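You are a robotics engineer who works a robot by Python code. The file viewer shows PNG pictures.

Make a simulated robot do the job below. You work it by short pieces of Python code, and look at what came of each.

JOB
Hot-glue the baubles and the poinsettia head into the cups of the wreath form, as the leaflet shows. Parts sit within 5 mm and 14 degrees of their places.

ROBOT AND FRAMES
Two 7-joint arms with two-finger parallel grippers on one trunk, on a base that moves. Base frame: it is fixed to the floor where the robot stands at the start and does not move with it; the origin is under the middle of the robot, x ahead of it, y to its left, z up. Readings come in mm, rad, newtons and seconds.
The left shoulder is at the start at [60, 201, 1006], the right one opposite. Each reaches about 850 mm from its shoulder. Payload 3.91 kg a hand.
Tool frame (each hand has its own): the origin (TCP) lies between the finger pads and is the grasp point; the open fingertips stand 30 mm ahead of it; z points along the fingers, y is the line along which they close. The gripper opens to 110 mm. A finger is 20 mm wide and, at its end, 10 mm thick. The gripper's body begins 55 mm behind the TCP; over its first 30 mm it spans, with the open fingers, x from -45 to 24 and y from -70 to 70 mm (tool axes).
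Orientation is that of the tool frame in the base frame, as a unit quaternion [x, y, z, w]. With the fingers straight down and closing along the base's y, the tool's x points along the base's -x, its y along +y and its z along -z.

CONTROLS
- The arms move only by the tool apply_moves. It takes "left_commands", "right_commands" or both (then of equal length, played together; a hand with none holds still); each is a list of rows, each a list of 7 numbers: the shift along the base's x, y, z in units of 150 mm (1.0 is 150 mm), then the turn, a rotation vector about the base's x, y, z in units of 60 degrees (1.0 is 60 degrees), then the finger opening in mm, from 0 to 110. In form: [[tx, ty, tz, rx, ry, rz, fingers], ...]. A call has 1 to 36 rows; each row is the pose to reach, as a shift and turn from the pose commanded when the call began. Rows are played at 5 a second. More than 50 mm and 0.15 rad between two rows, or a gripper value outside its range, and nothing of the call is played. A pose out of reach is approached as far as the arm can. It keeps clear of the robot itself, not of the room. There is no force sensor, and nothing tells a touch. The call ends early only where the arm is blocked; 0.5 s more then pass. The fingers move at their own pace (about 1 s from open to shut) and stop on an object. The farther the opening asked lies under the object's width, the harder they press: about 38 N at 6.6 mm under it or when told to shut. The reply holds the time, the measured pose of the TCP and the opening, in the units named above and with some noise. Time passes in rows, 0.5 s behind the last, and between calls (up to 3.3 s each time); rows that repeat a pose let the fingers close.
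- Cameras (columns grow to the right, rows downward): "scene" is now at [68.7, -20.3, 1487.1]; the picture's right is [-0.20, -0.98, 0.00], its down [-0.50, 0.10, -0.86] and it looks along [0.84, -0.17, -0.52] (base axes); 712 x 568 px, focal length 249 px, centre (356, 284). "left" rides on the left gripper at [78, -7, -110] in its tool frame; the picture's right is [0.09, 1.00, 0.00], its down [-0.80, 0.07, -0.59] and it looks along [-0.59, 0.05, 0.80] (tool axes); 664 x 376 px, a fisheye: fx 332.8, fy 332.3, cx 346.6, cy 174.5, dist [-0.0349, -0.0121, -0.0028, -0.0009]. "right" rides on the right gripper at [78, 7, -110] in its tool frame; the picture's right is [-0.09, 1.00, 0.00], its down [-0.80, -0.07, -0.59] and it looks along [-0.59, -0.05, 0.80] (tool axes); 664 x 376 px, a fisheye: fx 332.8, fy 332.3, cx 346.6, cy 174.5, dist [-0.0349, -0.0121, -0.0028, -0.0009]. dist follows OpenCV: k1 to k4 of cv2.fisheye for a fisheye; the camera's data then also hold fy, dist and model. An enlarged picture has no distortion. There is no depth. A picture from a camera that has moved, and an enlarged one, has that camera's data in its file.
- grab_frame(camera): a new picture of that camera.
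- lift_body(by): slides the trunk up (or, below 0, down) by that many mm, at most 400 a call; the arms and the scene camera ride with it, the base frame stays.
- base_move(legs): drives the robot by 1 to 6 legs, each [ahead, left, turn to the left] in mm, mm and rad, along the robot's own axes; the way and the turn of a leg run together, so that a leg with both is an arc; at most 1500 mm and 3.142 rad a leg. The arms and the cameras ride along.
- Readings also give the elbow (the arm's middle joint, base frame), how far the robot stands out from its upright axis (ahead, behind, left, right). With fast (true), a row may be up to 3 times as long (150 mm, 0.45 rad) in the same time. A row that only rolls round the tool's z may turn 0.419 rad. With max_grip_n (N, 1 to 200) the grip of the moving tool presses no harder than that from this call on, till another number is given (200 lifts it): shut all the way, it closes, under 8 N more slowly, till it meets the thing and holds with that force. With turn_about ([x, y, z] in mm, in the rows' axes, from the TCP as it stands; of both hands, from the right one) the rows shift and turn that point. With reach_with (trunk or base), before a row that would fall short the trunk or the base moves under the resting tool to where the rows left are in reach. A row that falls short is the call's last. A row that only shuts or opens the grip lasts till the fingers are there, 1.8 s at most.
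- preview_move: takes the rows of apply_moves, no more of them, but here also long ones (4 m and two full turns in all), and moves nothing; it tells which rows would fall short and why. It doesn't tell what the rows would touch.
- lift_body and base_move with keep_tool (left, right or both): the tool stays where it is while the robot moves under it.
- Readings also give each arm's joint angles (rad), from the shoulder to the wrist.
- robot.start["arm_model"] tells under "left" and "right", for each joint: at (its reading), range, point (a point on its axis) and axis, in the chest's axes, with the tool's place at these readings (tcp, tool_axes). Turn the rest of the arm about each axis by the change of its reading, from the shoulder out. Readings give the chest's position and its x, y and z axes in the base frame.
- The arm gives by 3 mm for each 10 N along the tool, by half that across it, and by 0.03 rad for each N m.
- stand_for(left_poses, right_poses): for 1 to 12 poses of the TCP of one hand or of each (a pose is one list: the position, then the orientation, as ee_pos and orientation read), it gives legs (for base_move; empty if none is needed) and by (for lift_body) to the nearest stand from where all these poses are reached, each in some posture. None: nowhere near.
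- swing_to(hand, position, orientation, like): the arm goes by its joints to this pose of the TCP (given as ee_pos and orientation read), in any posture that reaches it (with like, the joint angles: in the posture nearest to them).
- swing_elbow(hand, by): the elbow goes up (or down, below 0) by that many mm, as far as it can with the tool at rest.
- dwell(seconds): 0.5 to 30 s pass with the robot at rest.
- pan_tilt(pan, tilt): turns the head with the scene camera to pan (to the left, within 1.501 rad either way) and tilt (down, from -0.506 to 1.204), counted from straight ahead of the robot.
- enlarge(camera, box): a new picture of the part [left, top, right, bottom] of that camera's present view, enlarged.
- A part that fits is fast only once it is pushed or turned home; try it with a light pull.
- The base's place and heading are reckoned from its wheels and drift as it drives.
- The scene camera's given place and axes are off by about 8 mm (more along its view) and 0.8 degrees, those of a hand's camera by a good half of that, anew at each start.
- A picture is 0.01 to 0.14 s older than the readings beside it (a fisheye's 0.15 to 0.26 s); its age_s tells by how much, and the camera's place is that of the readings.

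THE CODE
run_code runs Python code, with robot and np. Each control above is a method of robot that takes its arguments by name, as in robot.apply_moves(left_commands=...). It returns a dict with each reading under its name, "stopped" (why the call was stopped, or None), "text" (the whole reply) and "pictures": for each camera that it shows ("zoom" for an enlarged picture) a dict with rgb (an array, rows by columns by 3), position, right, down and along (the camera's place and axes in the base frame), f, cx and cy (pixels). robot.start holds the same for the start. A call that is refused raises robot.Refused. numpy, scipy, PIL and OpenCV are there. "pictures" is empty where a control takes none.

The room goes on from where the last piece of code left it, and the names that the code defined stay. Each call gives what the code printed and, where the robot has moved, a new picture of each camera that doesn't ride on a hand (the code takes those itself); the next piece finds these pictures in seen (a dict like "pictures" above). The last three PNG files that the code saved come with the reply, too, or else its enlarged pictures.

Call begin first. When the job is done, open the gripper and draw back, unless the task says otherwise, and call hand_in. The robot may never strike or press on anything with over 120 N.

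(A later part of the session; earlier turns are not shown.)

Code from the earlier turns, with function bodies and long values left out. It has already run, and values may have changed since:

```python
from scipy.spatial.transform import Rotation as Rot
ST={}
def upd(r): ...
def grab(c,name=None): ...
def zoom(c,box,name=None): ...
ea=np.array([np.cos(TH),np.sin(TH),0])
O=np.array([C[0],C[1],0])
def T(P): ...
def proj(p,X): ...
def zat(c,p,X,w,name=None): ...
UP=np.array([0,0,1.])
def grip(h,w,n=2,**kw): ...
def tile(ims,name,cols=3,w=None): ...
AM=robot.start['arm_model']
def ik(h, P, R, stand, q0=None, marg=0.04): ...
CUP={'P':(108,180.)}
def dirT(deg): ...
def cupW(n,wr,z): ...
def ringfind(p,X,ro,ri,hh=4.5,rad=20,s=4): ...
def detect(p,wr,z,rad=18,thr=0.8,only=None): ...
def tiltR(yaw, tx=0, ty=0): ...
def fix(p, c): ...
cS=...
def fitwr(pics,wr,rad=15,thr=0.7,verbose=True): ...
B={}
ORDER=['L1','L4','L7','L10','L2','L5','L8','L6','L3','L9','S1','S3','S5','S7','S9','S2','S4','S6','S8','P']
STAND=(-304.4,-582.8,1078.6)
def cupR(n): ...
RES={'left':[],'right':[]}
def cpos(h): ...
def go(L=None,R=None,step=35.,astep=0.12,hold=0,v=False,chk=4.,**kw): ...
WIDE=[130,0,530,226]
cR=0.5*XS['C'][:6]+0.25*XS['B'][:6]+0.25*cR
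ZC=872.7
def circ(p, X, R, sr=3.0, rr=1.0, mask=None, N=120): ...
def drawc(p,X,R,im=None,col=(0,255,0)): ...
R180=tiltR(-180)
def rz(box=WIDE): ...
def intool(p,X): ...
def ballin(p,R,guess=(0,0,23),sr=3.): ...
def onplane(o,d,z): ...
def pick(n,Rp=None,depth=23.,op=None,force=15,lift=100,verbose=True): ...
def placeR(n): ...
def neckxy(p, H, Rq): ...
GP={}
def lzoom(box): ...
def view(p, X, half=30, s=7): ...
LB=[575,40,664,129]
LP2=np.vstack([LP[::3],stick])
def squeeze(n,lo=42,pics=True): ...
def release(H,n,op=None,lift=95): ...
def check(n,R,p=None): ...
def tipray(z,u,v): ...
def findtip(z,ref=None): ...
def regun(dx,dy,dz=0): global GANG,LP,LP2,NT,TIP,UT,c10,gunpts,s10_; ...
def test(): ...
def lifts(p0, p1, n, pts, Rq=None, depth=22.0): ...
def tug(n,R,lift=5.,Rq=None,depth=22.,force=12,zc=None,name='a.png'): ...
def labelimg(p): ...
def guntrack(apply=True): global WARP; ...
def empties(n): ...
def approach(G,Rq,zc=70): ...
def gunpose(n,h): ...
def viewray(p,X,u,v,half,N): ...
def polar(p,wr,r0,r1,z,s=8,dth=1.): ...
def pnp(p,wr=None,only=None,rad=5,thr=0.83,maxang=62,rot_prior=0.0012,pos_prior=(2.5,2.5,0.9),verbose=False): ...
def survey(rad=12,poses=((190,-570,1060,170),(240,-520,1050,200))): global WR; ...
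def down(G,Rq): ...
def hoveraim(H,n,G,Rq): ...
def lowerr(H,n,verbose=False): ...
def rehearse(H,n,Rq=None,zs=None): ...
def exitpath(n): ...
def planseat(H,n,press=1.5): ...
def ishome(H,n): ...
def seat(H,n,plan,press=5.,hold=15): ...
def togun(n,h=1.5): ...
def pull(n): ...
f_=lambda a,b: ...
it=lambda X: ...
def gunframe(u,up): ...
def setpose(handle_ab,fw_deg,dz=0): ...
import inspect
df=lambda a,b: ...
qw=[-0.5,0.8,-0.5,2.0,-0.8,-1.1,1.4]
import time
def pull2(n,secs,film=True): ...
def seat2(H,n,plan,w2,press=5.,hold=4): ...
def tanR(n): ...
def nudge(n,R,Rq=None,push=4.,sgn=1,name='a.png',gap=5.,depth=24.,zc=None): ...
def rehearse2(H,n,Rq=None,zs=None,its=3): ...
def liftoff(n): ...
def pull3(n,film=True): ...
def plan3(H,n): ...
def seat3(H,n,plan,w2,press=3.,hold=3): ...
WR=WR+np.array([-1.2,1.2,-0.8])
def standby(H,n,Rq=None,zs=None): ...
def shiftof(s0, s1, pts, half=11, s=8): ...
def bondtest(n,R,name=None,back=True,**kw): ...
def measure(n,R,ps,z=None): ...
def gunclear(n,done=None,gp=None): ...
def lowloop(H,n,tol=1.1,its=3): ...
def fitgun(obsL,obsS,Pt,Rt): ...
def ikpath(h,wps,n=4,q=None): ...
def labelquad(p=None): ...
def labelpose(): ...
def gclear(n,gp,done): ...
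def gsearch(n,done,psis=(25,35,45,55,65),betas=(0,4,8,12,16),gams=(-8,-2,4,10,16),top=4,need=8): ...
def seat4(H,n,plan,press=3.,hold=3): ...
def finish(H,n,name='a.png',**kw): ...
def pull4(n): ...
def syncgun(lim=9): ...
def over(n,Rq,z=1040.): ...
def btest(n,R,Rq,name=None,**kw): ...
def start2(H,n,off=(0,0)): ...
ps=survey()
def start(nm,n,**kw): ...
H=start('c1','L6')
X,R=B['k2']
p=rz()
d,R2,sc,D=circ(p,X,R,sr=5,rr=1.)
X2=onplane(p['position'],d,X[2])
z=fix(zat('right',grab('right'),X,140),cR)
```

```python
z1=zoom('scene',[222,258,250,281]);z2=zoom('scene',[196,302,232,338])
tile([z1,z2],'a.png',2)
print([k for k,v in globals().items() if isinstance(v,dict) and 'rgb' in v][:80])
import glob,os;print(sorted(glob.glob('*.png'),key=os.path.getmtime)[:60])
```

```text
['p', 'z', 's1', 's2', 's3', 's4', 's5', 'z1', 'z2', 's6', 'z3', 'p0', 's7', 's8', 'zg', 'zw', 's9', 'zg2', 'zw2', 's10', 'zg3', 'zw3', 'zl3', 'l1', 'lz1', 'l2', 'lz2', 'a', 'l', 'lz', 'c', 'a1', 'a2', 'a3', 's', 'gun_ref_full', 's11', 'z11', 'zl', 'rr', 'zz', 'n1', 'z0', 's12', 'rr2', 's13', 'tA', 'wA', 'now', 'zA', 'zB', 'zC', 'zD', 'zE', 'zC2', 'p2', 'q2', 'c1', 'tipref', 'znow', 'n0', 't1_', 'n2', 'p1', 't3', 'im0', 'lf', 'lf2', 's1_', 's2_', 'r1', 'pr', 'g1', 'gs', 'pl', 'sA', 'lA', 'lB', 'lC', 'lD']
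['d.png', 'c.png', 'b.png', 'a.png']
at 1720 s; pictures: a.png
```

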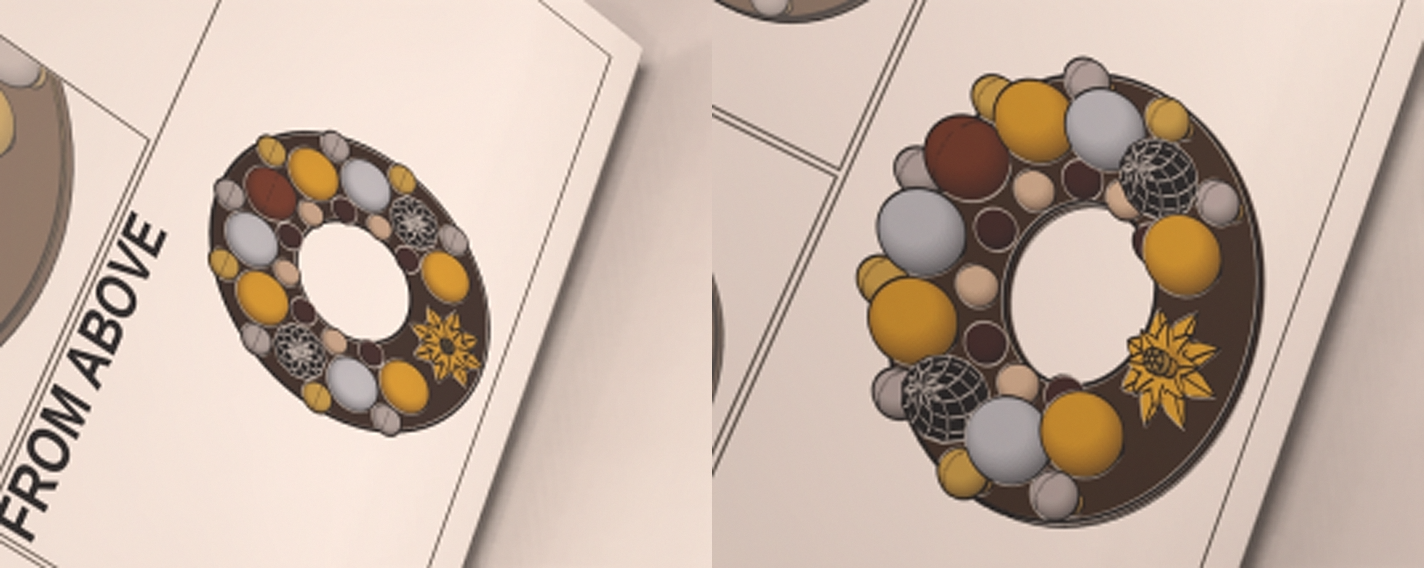

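```python
def keepyaw(n): return Rot.from_rotvec(UP*np.radians(-WR[2]))*placeR(n)
B['k2'][0]=X2
H=start('k2','L3',Rp=keepyaw('L3'))
```

```text
k2 hover [ 174.3 -755.1  897.2] moved [ 0.3 -0.9] R 26.95 score 0.85
  at grasp [-0.42 -1.13 22.09] [-0.94 -1.19 23.  ] 0.83
  at grasp [-0.02 -0.3  22.37] [-0.37 -0.34 23.  ] 0.83
  closed 54.5 [ 0.23 -0.12 21.91] lifted [ 0.05 -0.09 22.42] 0.8
  dry approach [  1.6  -1.1 883.1] 2 side 170
  gun tip [ 68.3 110.7   6.9] ang 15.0 h [14.81 14.56] grip 56.4
  gun clearance (np.float64(15.9), np.float64(52.6))
at 1739 s; pictures: scene, b.png
```

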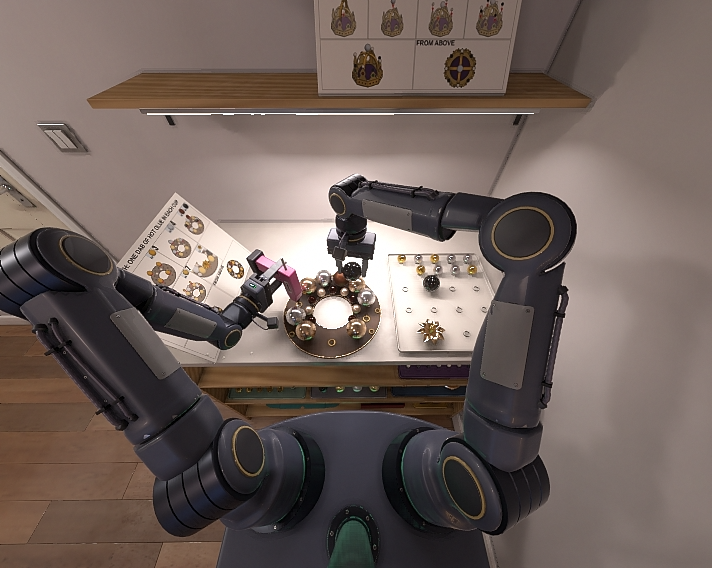

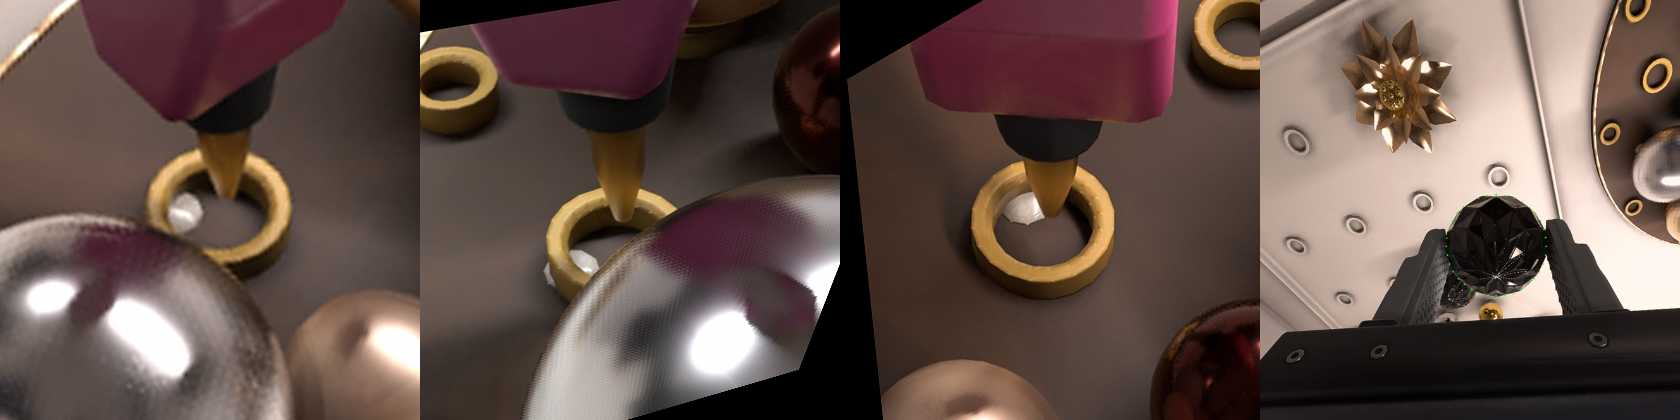

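```python
print(np.array(RES['right'][-4:])[:,:3].round(1))
p=rz();b,sc=ballin(p,27.,H['b'],sr=3);print(b.round(2),H['b'].round(2),sc)
d=detect(fix(zat('right',grab('right'),cupW('L3',WR,ZC),200),cR),WR,ZC,rad=6,thr=0.7);print({k:(T(O+v[2]-cupW(k,WR,ZC))[:2].round(1).tolist(),round(v[1],2)) for k,v in d.items()})
```

```text
[[ 0.6 -0.5 -1.5]
 [ 1.7 -0.1 -1.1]
 [-0.2  0.2  0.4]
 [ 1.   0.6  1.9]]
[ 0.18 -0.08 22.19] [ 0.05 -0.09 22.42] 0.7928332861375719
{'L3': ([-1.5, -1.1], 0.91), 'S3': ([-1.5, -0.9], 0.79)}
at 1739 s; pictures: 2142_zoom.png, 2144_zoom.png
```

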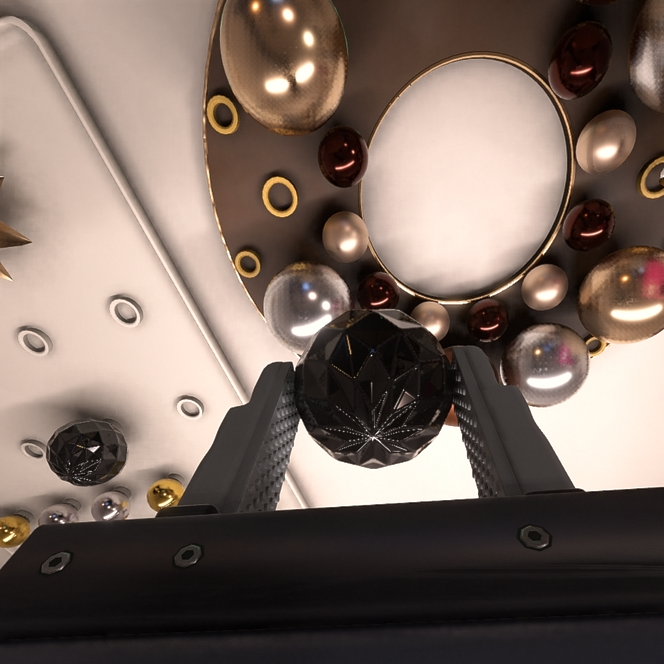

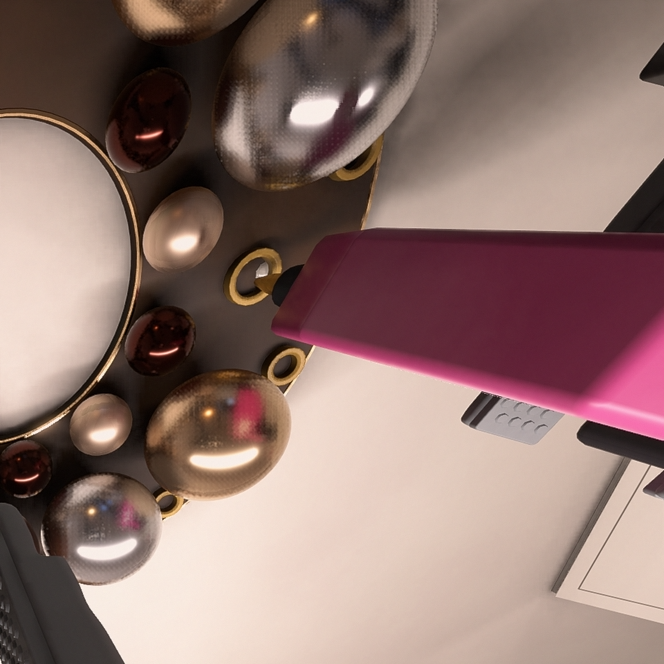

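```python
def lowerr(H,n,verbose=False):
    for box in (WIDE,[60,0,620,317]):
        p=rz(box);N=neckxy(p,H,None);X0=cupW(n,WR,ZC)
        cs=[c_ for c_ in empties(n) if np.linalg.norm((cupW(c_,WR,ZC)-p['position'])[:2])<1.1*(p['position'][2]-ZC)]
        d=detect(p,WR,ZC,rad=6,thr=0.83,only=cs) if cs else {}
        if d:
            es=np.array([T(O+N-X0-(v[2]-cupW(c_,WR,ZC)))[:2] for c_,v in d.items()])
            ws=np.array([(v[1]-0.8)**2/(1+(np.linalg.norm(cupW(c_,WR,ZC)-X0)/60)**2) for c_,v in d.items()])
            if verbose or np.ptp(es,axis=0).max()>1.2: print('     ',{c_:(es[i].round(1).tolist(),round(v[1],2)) for i,(c_,v) in enumerate(d.items())})
            return np.r_[ws@es/ws.sum(),N[2]],len(d)
    return None,0
finish(H,'L3')
```

```text
pull: t0 1739.1 squeezed 52.8 asked 56.0 got 57.4 snug 56.2 t 1742.2
   low t 1745.7 [ -0.1  -0.3 877.9] 2
  seat t 1746.7 lag 2.2 slip [ 0.1  0.  -0.3] cam [ -0.2  -0.4 900.7] 2 HOME
  press lag 3.7 left grip 56.4
  released, moved [ 0.1 -0.1 -0.3]
  check L3 off [-0.1 -0.3  0.9] on plane [ 0.2 -0.4] cups 4 score 0.64
  gun tip [ 66.8 111.2   7.2] ang 14.4 h [14.77 14.6 ] grip 56.4
at 1753 s; pictures: scene, a.png
```

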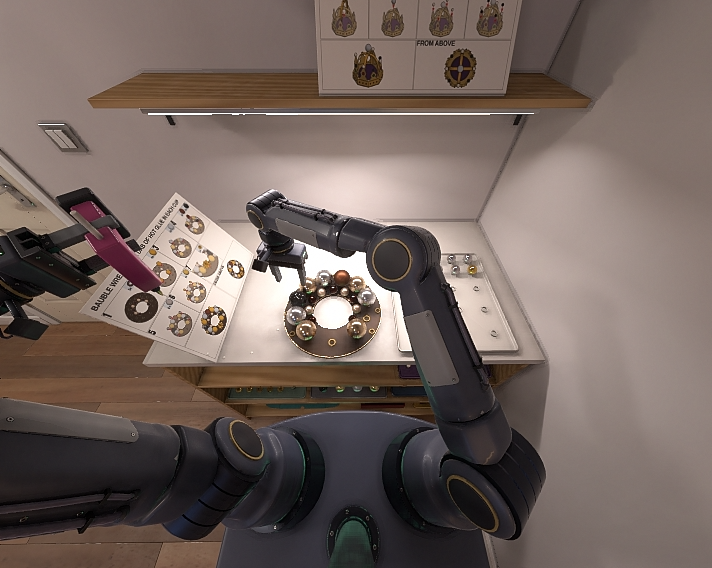

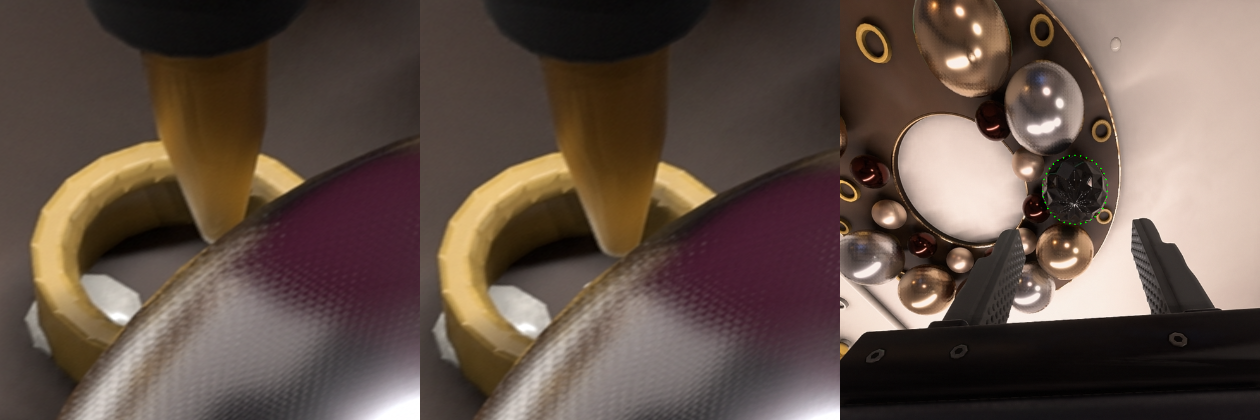

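```python
H=start('k1','L9',Rp=keepyaw('L9'))
```

```text
k1 hover [ 259.4 -833.9  897.2] moved [ 0.3 -0. ] R 27.05 score 0.84
  at grasp [ 1.63  0.1  21.82] [ 0.97  0.04 23.  ] 0.78
  at grasp [-0.02  0.2  22.7 ] [-0.19  0.18 23.  ] 0.77
  closed 54.8 [-0.21 -0.12 22.57] lifted [-0.21 -0.12 22.57] 0.78
  dry approach [  3.7   0.  879.3] 1 side 190
  gun tip [ 66.8 111.2   7.3] ang 14.4 h [14.78 14.56] grip 56.4
  gun clearance (np.float64(17.3), np.float64(200.9))
at 1777 s; pictures: scene, b.png
```

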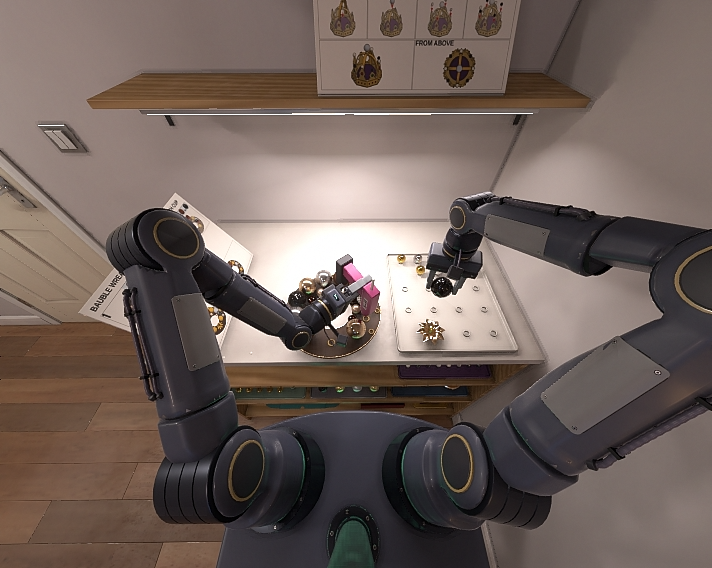

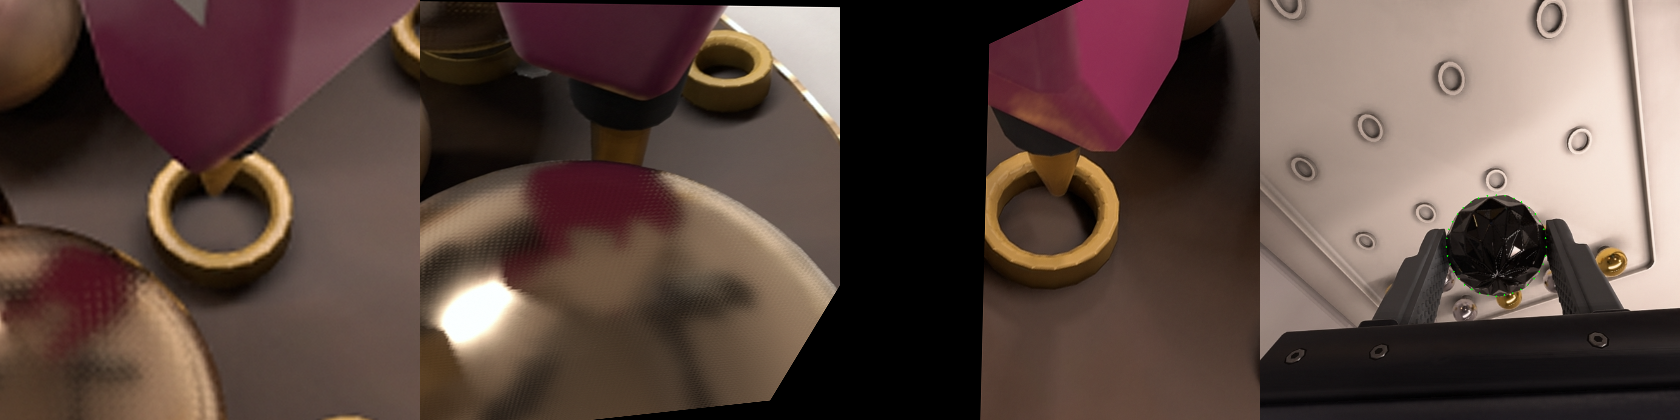

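```python
def film(X):
    u,v=proj(fix(seen['scene'],cS),X)
    return [view(lzoom(LB),X,14,15),view(fix(zoom('scene',[u-20,v-16,u+20,v+16]),cS),X,14,15)]
exec(inspect.getsource(pull4).replace("if it==0: ims.append(view(lzoom(LB),X,14,15))","pass").replace("    ims.append(view(lzoom(LB),X,14,15))\n    return","    ims+=film(X)\n    return"))
finish(H,'L9')
btest('L6',27.6,placeR('L6'),'b.png',depth=22.)
btest('L3',27.,placeR('L3'),'c.png',depth=22.)
btest('L9',27.,placeR('L9'),'c.png',depth=22.)
ps=survey()
```

```text
pull: t0 1776.5 squeezed 53.1 asked 56.3 got 57.1 snug 56.6 t 1778.8
   low t 1782.7 [ -1.4   0.6 878.3] 1
   low t 1783.6 [ -0.   -0.4 878.4] 1
  seat t 1784.5 lag 2.4 slip [-0.  -0.1 -0. ] cam [  0.5  -0.2 900.8] 1 HOME
  press lag 3.9 left grip 56.5
  released, moved [ 0.  -0.  -1.5]
  check L9 off [-0.3  0.4  7.7] on plane [ 2.  -0.6] cups 1 score 0.67
  gun tip [ 66.1 111.4   8. ] ang 14.3 h [14.8  14.52] grip 56.5
L6 nudge: free 6.8 t 1803.5
L6 nudge: free 3.6 t 1810.6
  BOND TEST L6 form moved (median,max,n) [(1.4, 1.8, 8), (3.3, 3.9, 8)]
L3 nudge: free 6.3 t 1822.8
L3 nudge: free 3.2 t 1829.8
  BOND TEST L3 form moved (median,max,n) [(2.8, 2.9, 8), (2.1, 2.3, 8)]
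L9 nudge: free 6.2 t 1840.1
L9 nudge: free 4.1 t 1847.5
  BOND TEST L9 form moved (median,max,n) [(2.5, 2.8, 8), (3.5, 3.5, 7)]
wreath [ 171.64 -515.98    1.97] n 9 rms 0.55
  shift [ 0.65 -1.31 -0.14]
at 1851 s; pictures: scene, a.png, b.png, c.png
```

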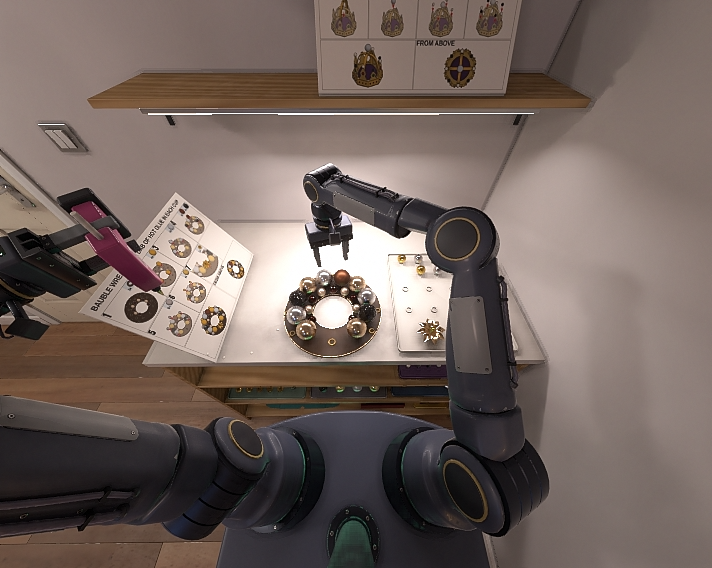

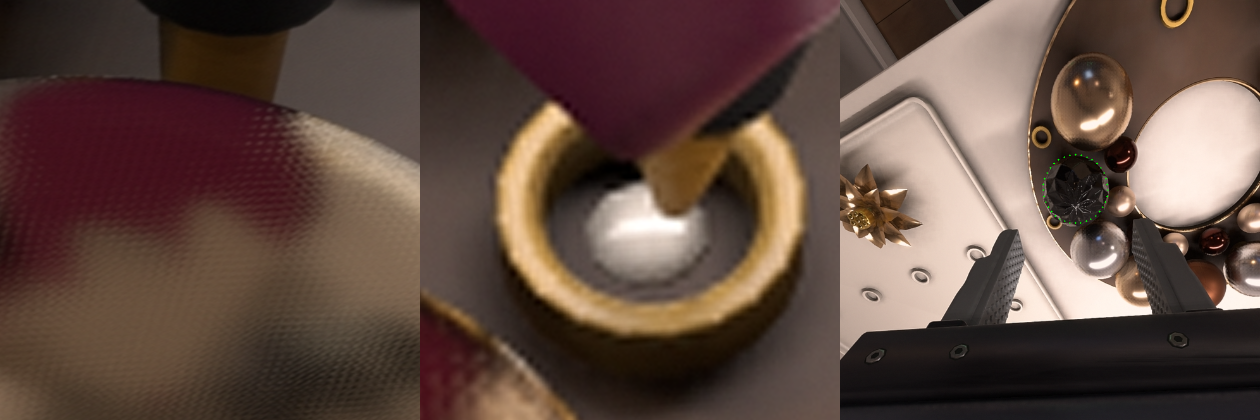

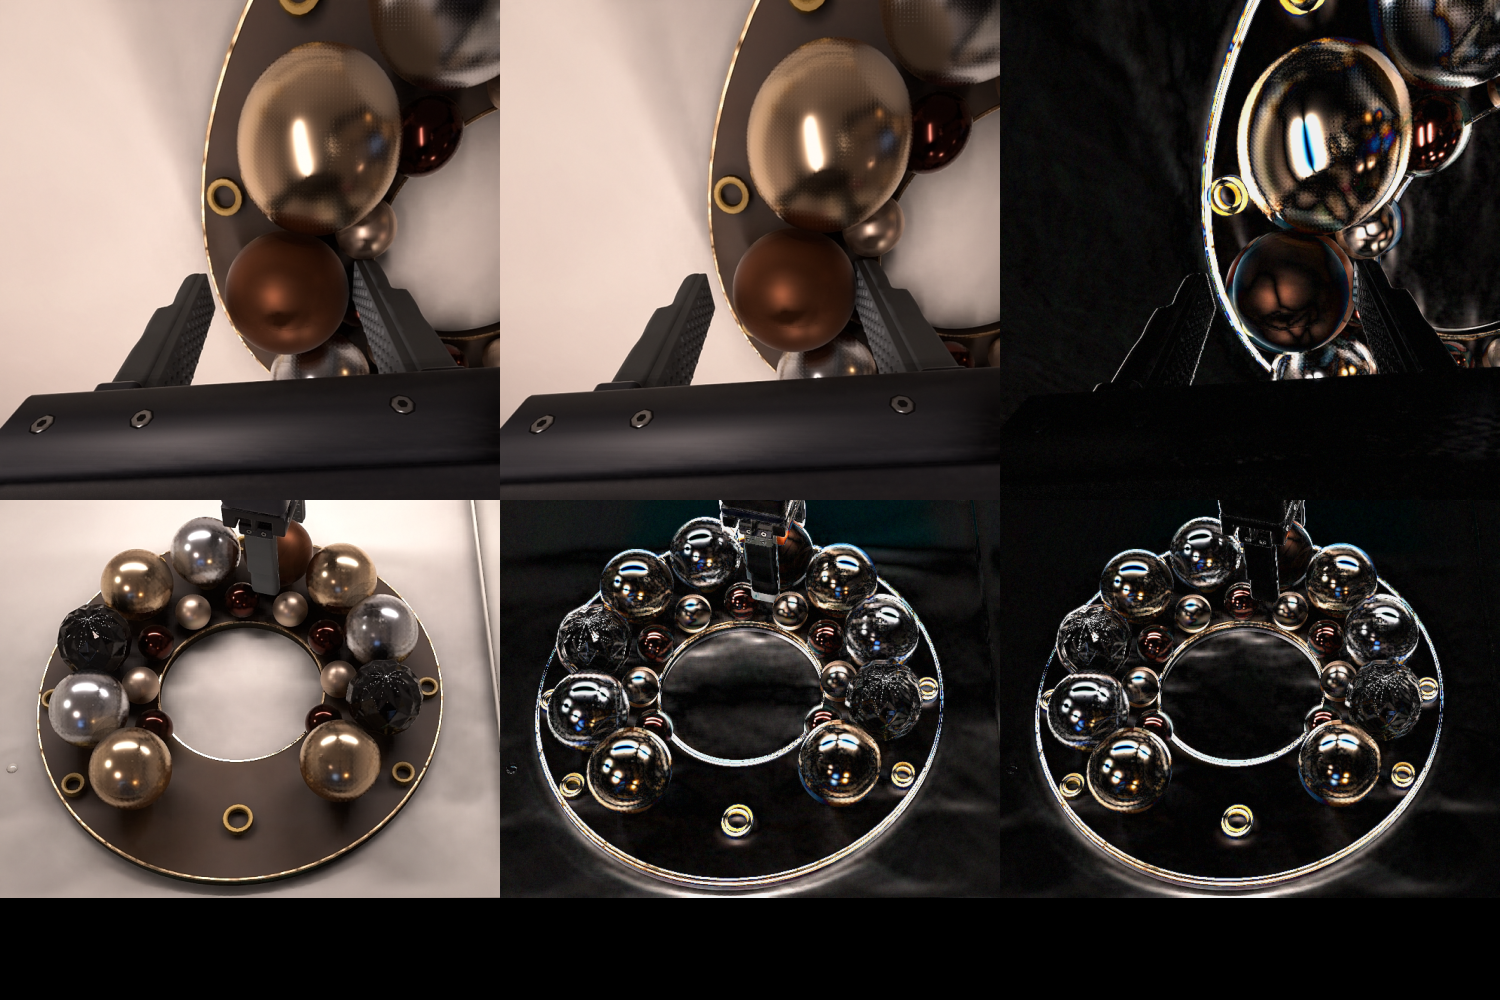

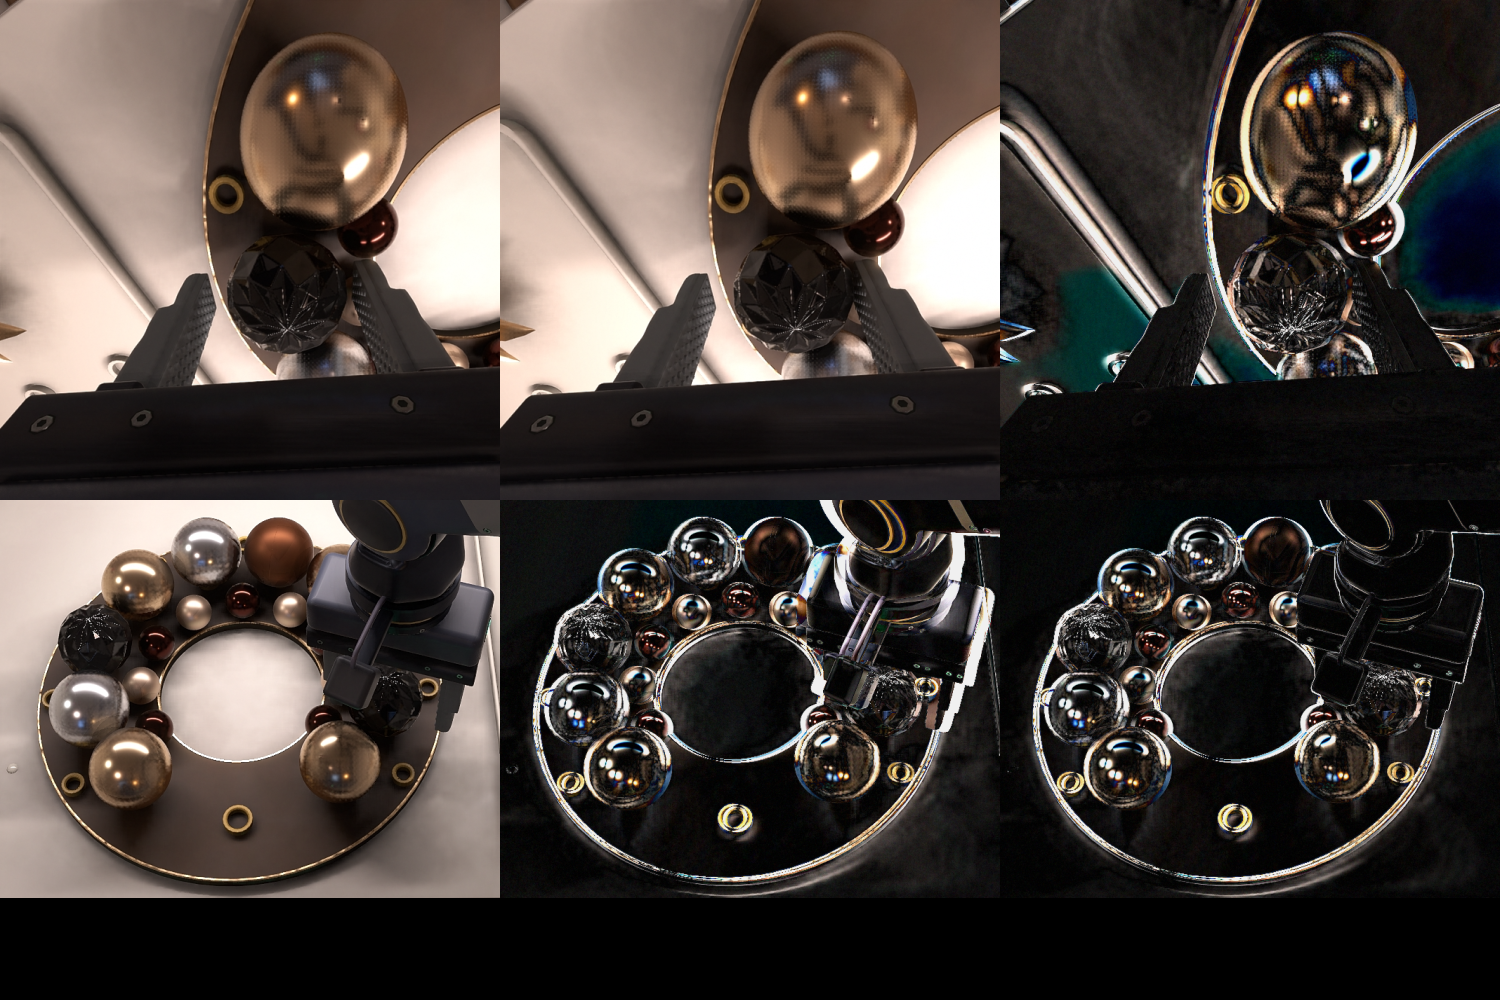

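```python
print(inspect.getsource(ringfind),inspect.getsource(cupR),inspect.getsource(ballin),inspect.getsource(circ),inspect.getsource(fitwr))
def gsearch2(n,done,psis,betas,gams,need=7,top=6,wb=0.25):
    res=[]
    for be in betas:
        for ps_ in psis:
            for ga in gams:
                c,de,P0,R=gclear(n,(ps_,be,ga),done)
                tb=(P0+R.apply(LP2))[:,2]
                if c>=need and de>18: res.append((-(min(c,12)-wb*abs(be)),ps_,be,ga,c,de,P0,R))
    res.sort(key=lambda r:r[0]);out=[];rg=np.array(AM['left']['range'])
    for r in res[:120]:
        e,q,el,wr=ik('left',r[6],r[7],STAND,qw)
        mg=np.minimum(q-rg[:,0],rg[:,1]-q).min()
        if e<0.5 and mg>0.1 and abs(q[5])>0.35: out.append((r[1:4],round(float(r[4]),1),round(r[5]),round(float(mg),2),q.tolist()))
        if len(out)>=top: break
    return len(res),out
t0=time.time()
for n in ('S1','S3','S2'):
    k_,o=gsearch2(n,ORDER[:ORDER.index(n)],range(-30,100,10),(-12,-8,-4,0,4,8),range(-16,33,6))
    print(n,k_)
    for x in o: print('   ',x)
print(time.time()-t0)
```

```text
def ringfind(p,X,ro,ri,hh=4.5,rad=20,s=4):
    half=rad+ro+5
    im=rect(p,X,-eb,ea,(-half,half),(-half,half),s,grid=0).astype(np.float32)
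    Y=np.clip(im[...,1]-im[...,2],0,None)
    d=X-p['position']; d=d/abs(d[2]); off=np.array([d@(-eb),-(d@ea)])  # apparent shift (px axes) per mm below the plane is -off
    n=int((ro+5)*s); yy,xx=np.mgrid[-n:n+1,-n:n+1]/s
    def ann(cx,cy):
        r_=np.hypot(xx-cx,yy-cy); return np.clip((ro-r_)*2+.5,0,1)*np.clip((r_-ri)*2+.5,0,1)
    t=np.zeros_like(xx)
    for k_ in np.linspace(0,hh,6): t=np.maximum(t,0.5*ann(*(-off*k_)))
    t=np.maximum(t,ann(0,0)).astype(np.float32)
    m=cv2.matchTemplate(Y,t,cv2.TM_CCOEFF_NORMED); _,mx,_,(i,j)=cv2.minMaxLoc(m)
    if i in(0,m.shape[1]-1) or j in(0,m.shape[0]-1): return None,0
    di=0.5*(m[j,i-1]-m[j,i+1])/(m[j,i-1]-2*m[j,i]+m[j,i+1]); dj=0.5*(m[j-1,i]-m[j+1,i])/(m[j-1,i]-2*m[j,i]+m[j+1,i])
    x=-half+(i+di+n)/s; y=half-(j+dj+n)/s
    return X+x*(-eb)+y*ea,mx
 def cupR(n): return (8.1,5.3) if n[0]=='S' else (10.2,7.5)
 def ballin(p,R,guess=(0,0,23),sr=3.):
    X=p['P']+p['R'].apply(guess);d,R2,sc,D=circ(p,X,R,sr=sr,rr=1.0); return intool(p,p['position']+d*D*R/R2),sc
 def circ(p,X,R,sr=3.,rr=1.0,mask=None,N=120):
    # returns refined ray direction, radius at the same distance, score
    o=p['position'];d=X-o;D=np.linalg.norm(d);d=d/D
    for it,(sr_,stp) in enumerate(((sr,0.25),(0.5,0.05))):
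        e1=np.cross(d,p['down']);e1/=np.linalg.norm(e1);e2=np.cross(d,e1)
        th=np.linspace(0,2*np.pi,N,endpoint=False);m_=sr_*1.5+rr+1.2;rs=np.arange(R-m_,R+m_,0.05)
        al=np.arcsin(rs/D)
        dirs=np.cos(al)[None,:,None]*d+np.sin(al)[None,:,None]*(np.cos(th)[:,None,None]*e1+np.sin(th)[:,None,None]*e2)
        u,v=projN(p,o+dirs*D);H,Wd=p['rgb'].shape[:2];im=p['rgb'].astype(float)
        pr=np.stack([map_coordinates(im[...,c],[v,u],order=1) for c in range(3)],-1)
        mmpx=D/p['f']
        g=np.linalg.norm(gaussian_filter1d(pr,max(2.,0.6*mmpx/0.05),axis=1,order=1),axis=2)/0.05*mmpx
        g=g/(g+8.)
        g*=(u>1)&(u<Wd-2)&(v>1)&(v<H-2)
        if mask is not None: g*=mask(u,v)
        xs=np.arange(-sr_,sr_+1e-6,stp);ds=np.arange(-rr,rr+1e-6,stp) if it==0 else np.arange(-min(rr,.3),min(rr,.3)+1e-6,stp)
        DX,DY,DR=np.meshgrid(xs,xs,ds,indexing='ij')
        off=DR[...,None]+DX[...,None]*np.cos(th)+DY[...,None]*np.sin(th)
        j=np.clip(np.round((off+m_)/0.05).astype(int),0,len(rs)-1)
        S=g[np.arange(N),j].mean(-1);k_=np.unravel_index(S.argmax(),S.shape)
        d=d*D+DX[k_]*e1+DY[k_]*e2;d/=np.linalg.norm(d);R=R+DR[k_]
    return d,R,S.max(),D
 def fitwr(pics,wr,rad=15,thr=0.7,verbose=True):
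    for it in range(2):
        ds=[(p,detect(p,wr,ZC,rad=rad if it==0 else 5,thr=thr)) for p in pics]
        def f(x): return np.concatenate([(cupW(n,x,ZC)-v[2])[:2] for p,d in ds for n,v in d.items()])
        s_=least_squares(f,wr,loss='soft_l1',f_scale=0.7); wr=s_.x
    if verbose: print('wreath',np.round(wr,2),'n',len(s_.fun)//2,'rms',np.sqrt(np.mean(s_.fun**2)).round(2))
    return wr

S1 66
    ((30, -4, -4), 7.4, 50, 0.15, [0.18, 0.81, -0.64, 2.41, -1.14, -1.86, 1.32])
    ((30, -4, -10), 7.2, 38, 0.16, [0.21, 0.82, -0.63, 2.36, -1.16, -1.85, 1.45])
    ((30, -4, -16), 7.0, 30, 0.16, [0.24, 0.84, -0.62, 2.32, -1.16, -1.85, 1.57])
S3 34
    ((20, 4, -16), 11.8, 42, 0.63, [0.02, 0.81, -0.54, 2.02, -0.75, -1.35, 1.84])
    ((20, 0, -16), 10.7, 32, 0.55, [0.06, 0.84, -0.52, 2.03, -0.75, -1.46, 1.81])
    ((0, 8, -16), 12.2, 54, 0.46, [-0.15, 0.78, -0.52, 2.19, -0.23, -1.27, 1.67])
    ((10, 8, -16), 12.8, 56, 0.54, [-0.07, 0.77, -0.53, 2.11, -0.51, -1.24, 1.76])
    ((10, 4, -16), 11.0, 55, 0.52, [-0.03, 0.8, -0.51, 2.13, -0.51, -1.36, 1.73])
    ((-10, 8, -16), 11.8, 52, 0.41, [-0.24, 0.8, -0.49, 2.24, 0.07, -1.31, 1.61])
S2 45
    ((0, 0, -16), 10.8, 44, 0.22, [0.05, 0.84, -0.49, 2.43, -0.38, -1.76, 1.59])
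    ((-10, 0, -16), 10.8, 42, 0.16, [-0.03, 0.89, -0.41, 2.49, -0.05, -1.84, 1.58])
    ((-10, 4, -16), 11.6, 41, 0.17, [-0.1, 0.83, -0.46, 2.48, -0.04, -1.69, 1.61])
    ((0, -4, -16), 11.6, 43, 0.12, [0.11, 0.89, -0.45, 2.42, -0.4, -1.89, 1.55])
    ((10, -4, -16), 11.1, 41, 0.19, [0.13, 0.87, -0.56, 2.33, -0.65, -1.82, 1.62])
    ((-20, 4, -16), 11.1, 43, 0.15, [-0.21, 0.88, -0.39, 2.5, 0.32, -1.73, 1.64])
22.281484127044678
at 1851 s; pictures: none, as the robot has not moved
```

```python
print(T(np.array(ST['chest position'])))
qr=ST['right_joint angles']
for nm,(X,R) in B.items():
    o=[]
    for ty in (0,-5,-10):
        Rp=tiltR(180,0,ty);e,q,el,wr=ik('right',X-Rp.apply([5.5,0,24]),Rp,STAND,qr);e2,q2,_,_=ik('right',X-Rp.apply([5.5,0,24])+UP*80,Rp,STAND,qr)
        o.append((ty,e,round(q[3],2),e2,round(q2[3],2)))
    print(nm,T(X).round(),o)
print(T(O+tiltR(180,0,-10).apply([0,0,1])))
def inward(n): return placeR(n).apply([1,0,0])@dirT(CUP[n][1]+WR[2])<0
for n in [c for c in CUP if c[0]=='S']:
    Rq=placeR(n);b=np.array([5.5 if inward(n) else -5.5,0,24]);G=cupW(n,WR,890.4)-Rq.apply(b)
    print(n,inward(n),ik('right',G,Rq,STAND,qr)[:2],ik('right',G+UP*125,Rq,STAND,qr)[:2])
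for i,n in enumerate(ORDER):
    if n in ('S5','S7','S9','S4','S6','S8','P'):
        k_,o=gsearch2(n,ORDER[:i],range(15,80,10),(-4,0,4,8),range(-16,23,6),top=3);print(n,k_,[x[:4] for x in o])
```

```text
[-302.0056835 -583.41644   1078.2      ]
y1 [ 382. -753.  886.] [(0, 0.0, np.float64(0.44), 0.0, np.float64(0.27)), (-5, 0.0, np.float64(0.67), 0.0, np.float64(0.56)), (-10, 0.0, np.float64(0.83), 0.0, np.float64(0.75))]
w1 [ 382. -812.  886.] [(0, 0.0, np.float64(0.44), 0.0, np.float64(0.27)), (-5, 0.0, np.float64(0.66), 0.0, np.float64(0.56)), (-10, 0.0, np.float64(0.83), 0.0, np.float64(0.75))]
y2 [ 382. -872.  886.] [(0, 0.0, np.float64(0.35), 0.2, np.float64(0.07)), (-5, 0.0, np.float64(0.6), 0.0, np.float64(0.49)), (-10, 0.0, np.float64(0.78), 0.0, np.float64(0.7))]
w2 [ 383. -931.  886.] [(0, 1.4, np.float64(0.07), 8.0, np.float64(0.07)), (-5, 0.0, np.float64(0.47), 0.0, np.float64(0.32)), (-10, 0.0, np.float64(0.68), 0.0, np.float64(0.59))]
w3 [ 383. -990.  886.] [(0, 12.8, np.float64(0.07), 19.3, np.float64(0.07)), (-5, 0.0, np.float64(0.11), 6.1, np.float64(0.07)), (-10, 0.0, np.float64(0.5), 0.0, np.float64(0.36))]
y3 [ 326. -813.  886.] [(0, 0.0, np.float64(0.95), 0.0, np.float64(0.87)), (-5, 0.0, np.float64(1.07), 0.0, np.float64(1.01)), (-10, 0.0, np.float64(1.19), 0.0, np.float64(1.13))]
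w4 [ 326. -872.  886.] [(0, 0.0, np.float64(0.9), 0.0, np.float64(0.82)), (-5, 0.0, np.float64(1.03), 0.0, np.float64(0.96)), (-10, 0.0, np.float64(1.15), 0.0, np.float64(1.09))]
w5 [ 327. -931.  886.] [(0, 0.0, np.float64(0.81), 0.0, np.float64(0.73)), (-5, 0.0, np.float64(0.95), 0.0, np.float64(0.88)), (-10, 0.0, np.float64(1.07), 0.0, np.float64(1.01))]
y4 [ 327. -991.  886.] [(0, 0.0, np.float64(0.66), 0.0, np.float64(0.56)), (-5, 0.0, np.float64(0.82), 0.0, np.float64(0.74)), (-10, 0.0, np.float64(0.95), 0.0, np.float64(0.88))]
[ 0.17364818 -0.         -0.98480775]
S1 False (0.0, array([-0.77,  1.13,  0.14,  1.34, -0.42,  1.  ,  2.07])) (0.0, array([-0.76,  0.97,  0.26,  1.21, -0.43,  1.31,  2.06]))
S2 False (0.0, array([-0.89,  1.31, -0.24,  0.94, -0.01,  1.15,  2.29])) (0.0, array([-0.78,  1.18,  0.14,  0.78, -0.35,  1.47,  2.42]))
S3 True (0.0, array([-0.55,  1.51,  0.53,  0.54, -0.81,  1.44, -0.22])) (0.0, array([-0.69,  1.46,  0.5 ,  0.19, -0.75,  1.76, -0.35]))
S4 True (0.0, array([-0.5 ,  1.58,  0.47,  0.29, -0.76,  1.53,  0.1 ])) (9.6, array([-0.6 ,  1.48,  0.48,  0.07, -0.76,  1.76,  0.02]))
S5 True (0.0, array([-0.34,  1.43,  0.42,  0.53, -0.73,  1.43,  0.6 ])) (0.0, array([-0.47,  1.4 ,  0.44,  0.17, -0.74,  1.76,  0.48]))
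S6 True (0.0, array([-0.22,  1.2 ,  0.3 ,  0.93, -0.65,  1.25,  1.14])) (0.0, array([-0.29,  1.08,  0.36,  0.77, -0.62,  1.53,  1.09]))
S7 True (0.0, array([-0.23,  0.96,  0.11,  1.33, -0.5 ,  1.02,  1.64])) (0.0, array([-0.25,  0.81,  0.21,  1.2 , -0.48,  1.33,  1.62]))
S8 False (0.0, array([ 0.16,  0.91,  0.67,  1.68, -0.99,  1.1 , -0.56])) (0.0, array([ 0.14,  0.73,  0.81,  1.56, -0.81,  1.37, -0.66]))
S9 False (0.0, array([ 0.04,  0.79,  0.59,  1.93, -0.94,  0.96,  0.16])) (0.0, array([ 0.04,  0.57,  0.75,  1.8 , -0.69,  1.24, -0.01]))
S5 29 [((75, 4, -16), 11.3, 72, 0.4), ((65, 8, -16), 12.3, 85, 0.5), ((75, 8, -16), 13.0, 86, 0.37)]
S7 26 [((15, 8, 20), 11.9, 351, 0.72), ((15, 8, 14), 11.7, 337, 0.7), ((15, 8, 8), 11.4, 323, 0.69)]
S9 57 [((35, 0, 20), 12.2, 271, 0.22), ((25, 0, 20), 11.5, 303, 0.25), ((25, -4, 20), 12.9, 291, 0.2)]
S4 28 [((45, 4, -16), 11.4, 27, 0.69), ((35, 8, -16), 12.4, 58, 0.86), ((45, 8, -16), 12.7, 40, 0.76)]
S6 10 [((75, 8, -16), 11.7, 149, 0.46), ((75, 8, -10), 11.5, 156, 0.6), ((75, 8, -4), 10.5, 162, 0.73)]
S8 47 [((15, 4, 20), 12.1, 362, 0.54), ((15, 0, 20), 10.5, 356, 0.52), ((25, 4, 20), 11.0, 333, 0.48)]
P 103 [((45, 0, 2), 15.5, 116, 0.14), ((45, 0, 8), 21.4, 125, 0.1), ((55, 0, 8), 13.5, 107, 0.2)]
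at 1851 s; pictures: none, as the robot has not moved
```

```python
TY={'S1':-10,'S2':-8,'S8':-8,'S9':-11,'S3':-4,'S4':-4.5,'S5':-4,'S6':-2,'S7':-3}
_placeR=placeR
def placeR(n): return _placeR(n)*Rot.from_euler('y',TY.get(n,0),degrees=True)
def outv(n): return dirT(CUP[n][1]+WR[2])
def picks(nm,n,depth=24.,force=12):
    Rp=tiltR(180,0,TY[n]);X,R=B[nm];op=2*R+12;ax=Rp.apply([0,0,1]);b0=np.array([5.8 if inward(n) else -5.0,0,depth])
    go(R=[(np.r_[cpos('right')[:2],max(1000,cpos('right')[2])],None),(X-Rp.apply(b0)+UP*90-ea*25,Rp,op)],chk=9)
    go(R=[(X-Rp.apply(b0)+UP*45,Rp)],hold=3)
    p=rz();d,R2,sc,D=circ(p,X,R,sr=5,rr=1.);X2=onplane(p['position'],d,X[2]);ims=[drawc(p,X2,R)]
    print(nm,'hover',T(X2).round(1),'moved',T(O+X2-X)[:2].round(1),'R',round(R2,2),'score',round(sc,2))
    assert np.linalg.norm(X2-X)<6.5 and sc>0.5
    G=X2-Rp.apply(b0)
    go(R=[(G+UP*22,Rp,None,20),(G,Rp,None,11)],hold=3)
    for it in range(4):
        p=rz();b,sc=ballin(p,R,b0,sr=3)
        Y=onplane(p['position'],p['P']+p['R'].apply(b)-p['position'],X[2]);b2=intool(p,Y);e=(b2-b0)*[1,1,0]
        print('  at grasp',b.round(2),'on plane',b2.round(2),round(sc,2))
        if (abs(e[1])<0.45 and abs(e[0])<0.7) or it==3: break
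        go(R=[(cpos('right')+Rp.apply(e)*[1,1,0],Rp)],hold=4)
    assert abs(e[0])<1.6
    w_=grip('right',0,1,max_grip_n=force)
    p=rz();b,sc=ballin(p,R,b0,sr=3);ims.append(drawc(p,p['P']+p['R'].apply(b),R))
    Gc=cpos('right')
    go(R=[(Gc+UP*9,Rp,None,4.5),(Gc+UP*45,Rp,None,20),(Gc+UP*85-ea*30,Rp,None,30)],hold=2)
    p=rz();b3,sc=ballin(p,R,b,sr=2.5);ims.append(drawc(p,p['P']+p['R'].apply(b3),R))
    print('  closed',w_,b.round(2),'lifted',b3.round(2),round(sc,2))
    assert abs(w_-2*R)<3.5
    B.pop(nm)
    return dict(n=nm,b=b3,b2=b2,R=R,Rp=Rp,G=Gc,ims=ims,p=p)
H=picks('w3','S9')
tile(H['ims'],'a.png',3)
```

```text
w3 hover [ 385.1 -993.   886.5] moved [ 2.  -2.6] R 15.55 score 0.71
  at grasp [-4.4   1.15 22.26] on plane [-5.23  1.08 23.64] 0.74
  at grasp [-4.18 -0.37 22.31] on plane [-5.4  -0.49 24.34] 0.72
  at grasp [-4.26 -0.43 22.26] on plane [-5.5  -0.55 24.33] 0.72
  at grasp [-2.92  0.29 22.03] on plane [-3.73  0.21 23.4 ] 0.72
  closed 30.8 [-2.91  0.09 22.03] lifted [-3.58  0.13 23.26] 0.77
at 1864 s; pictures: scene, a.png
```

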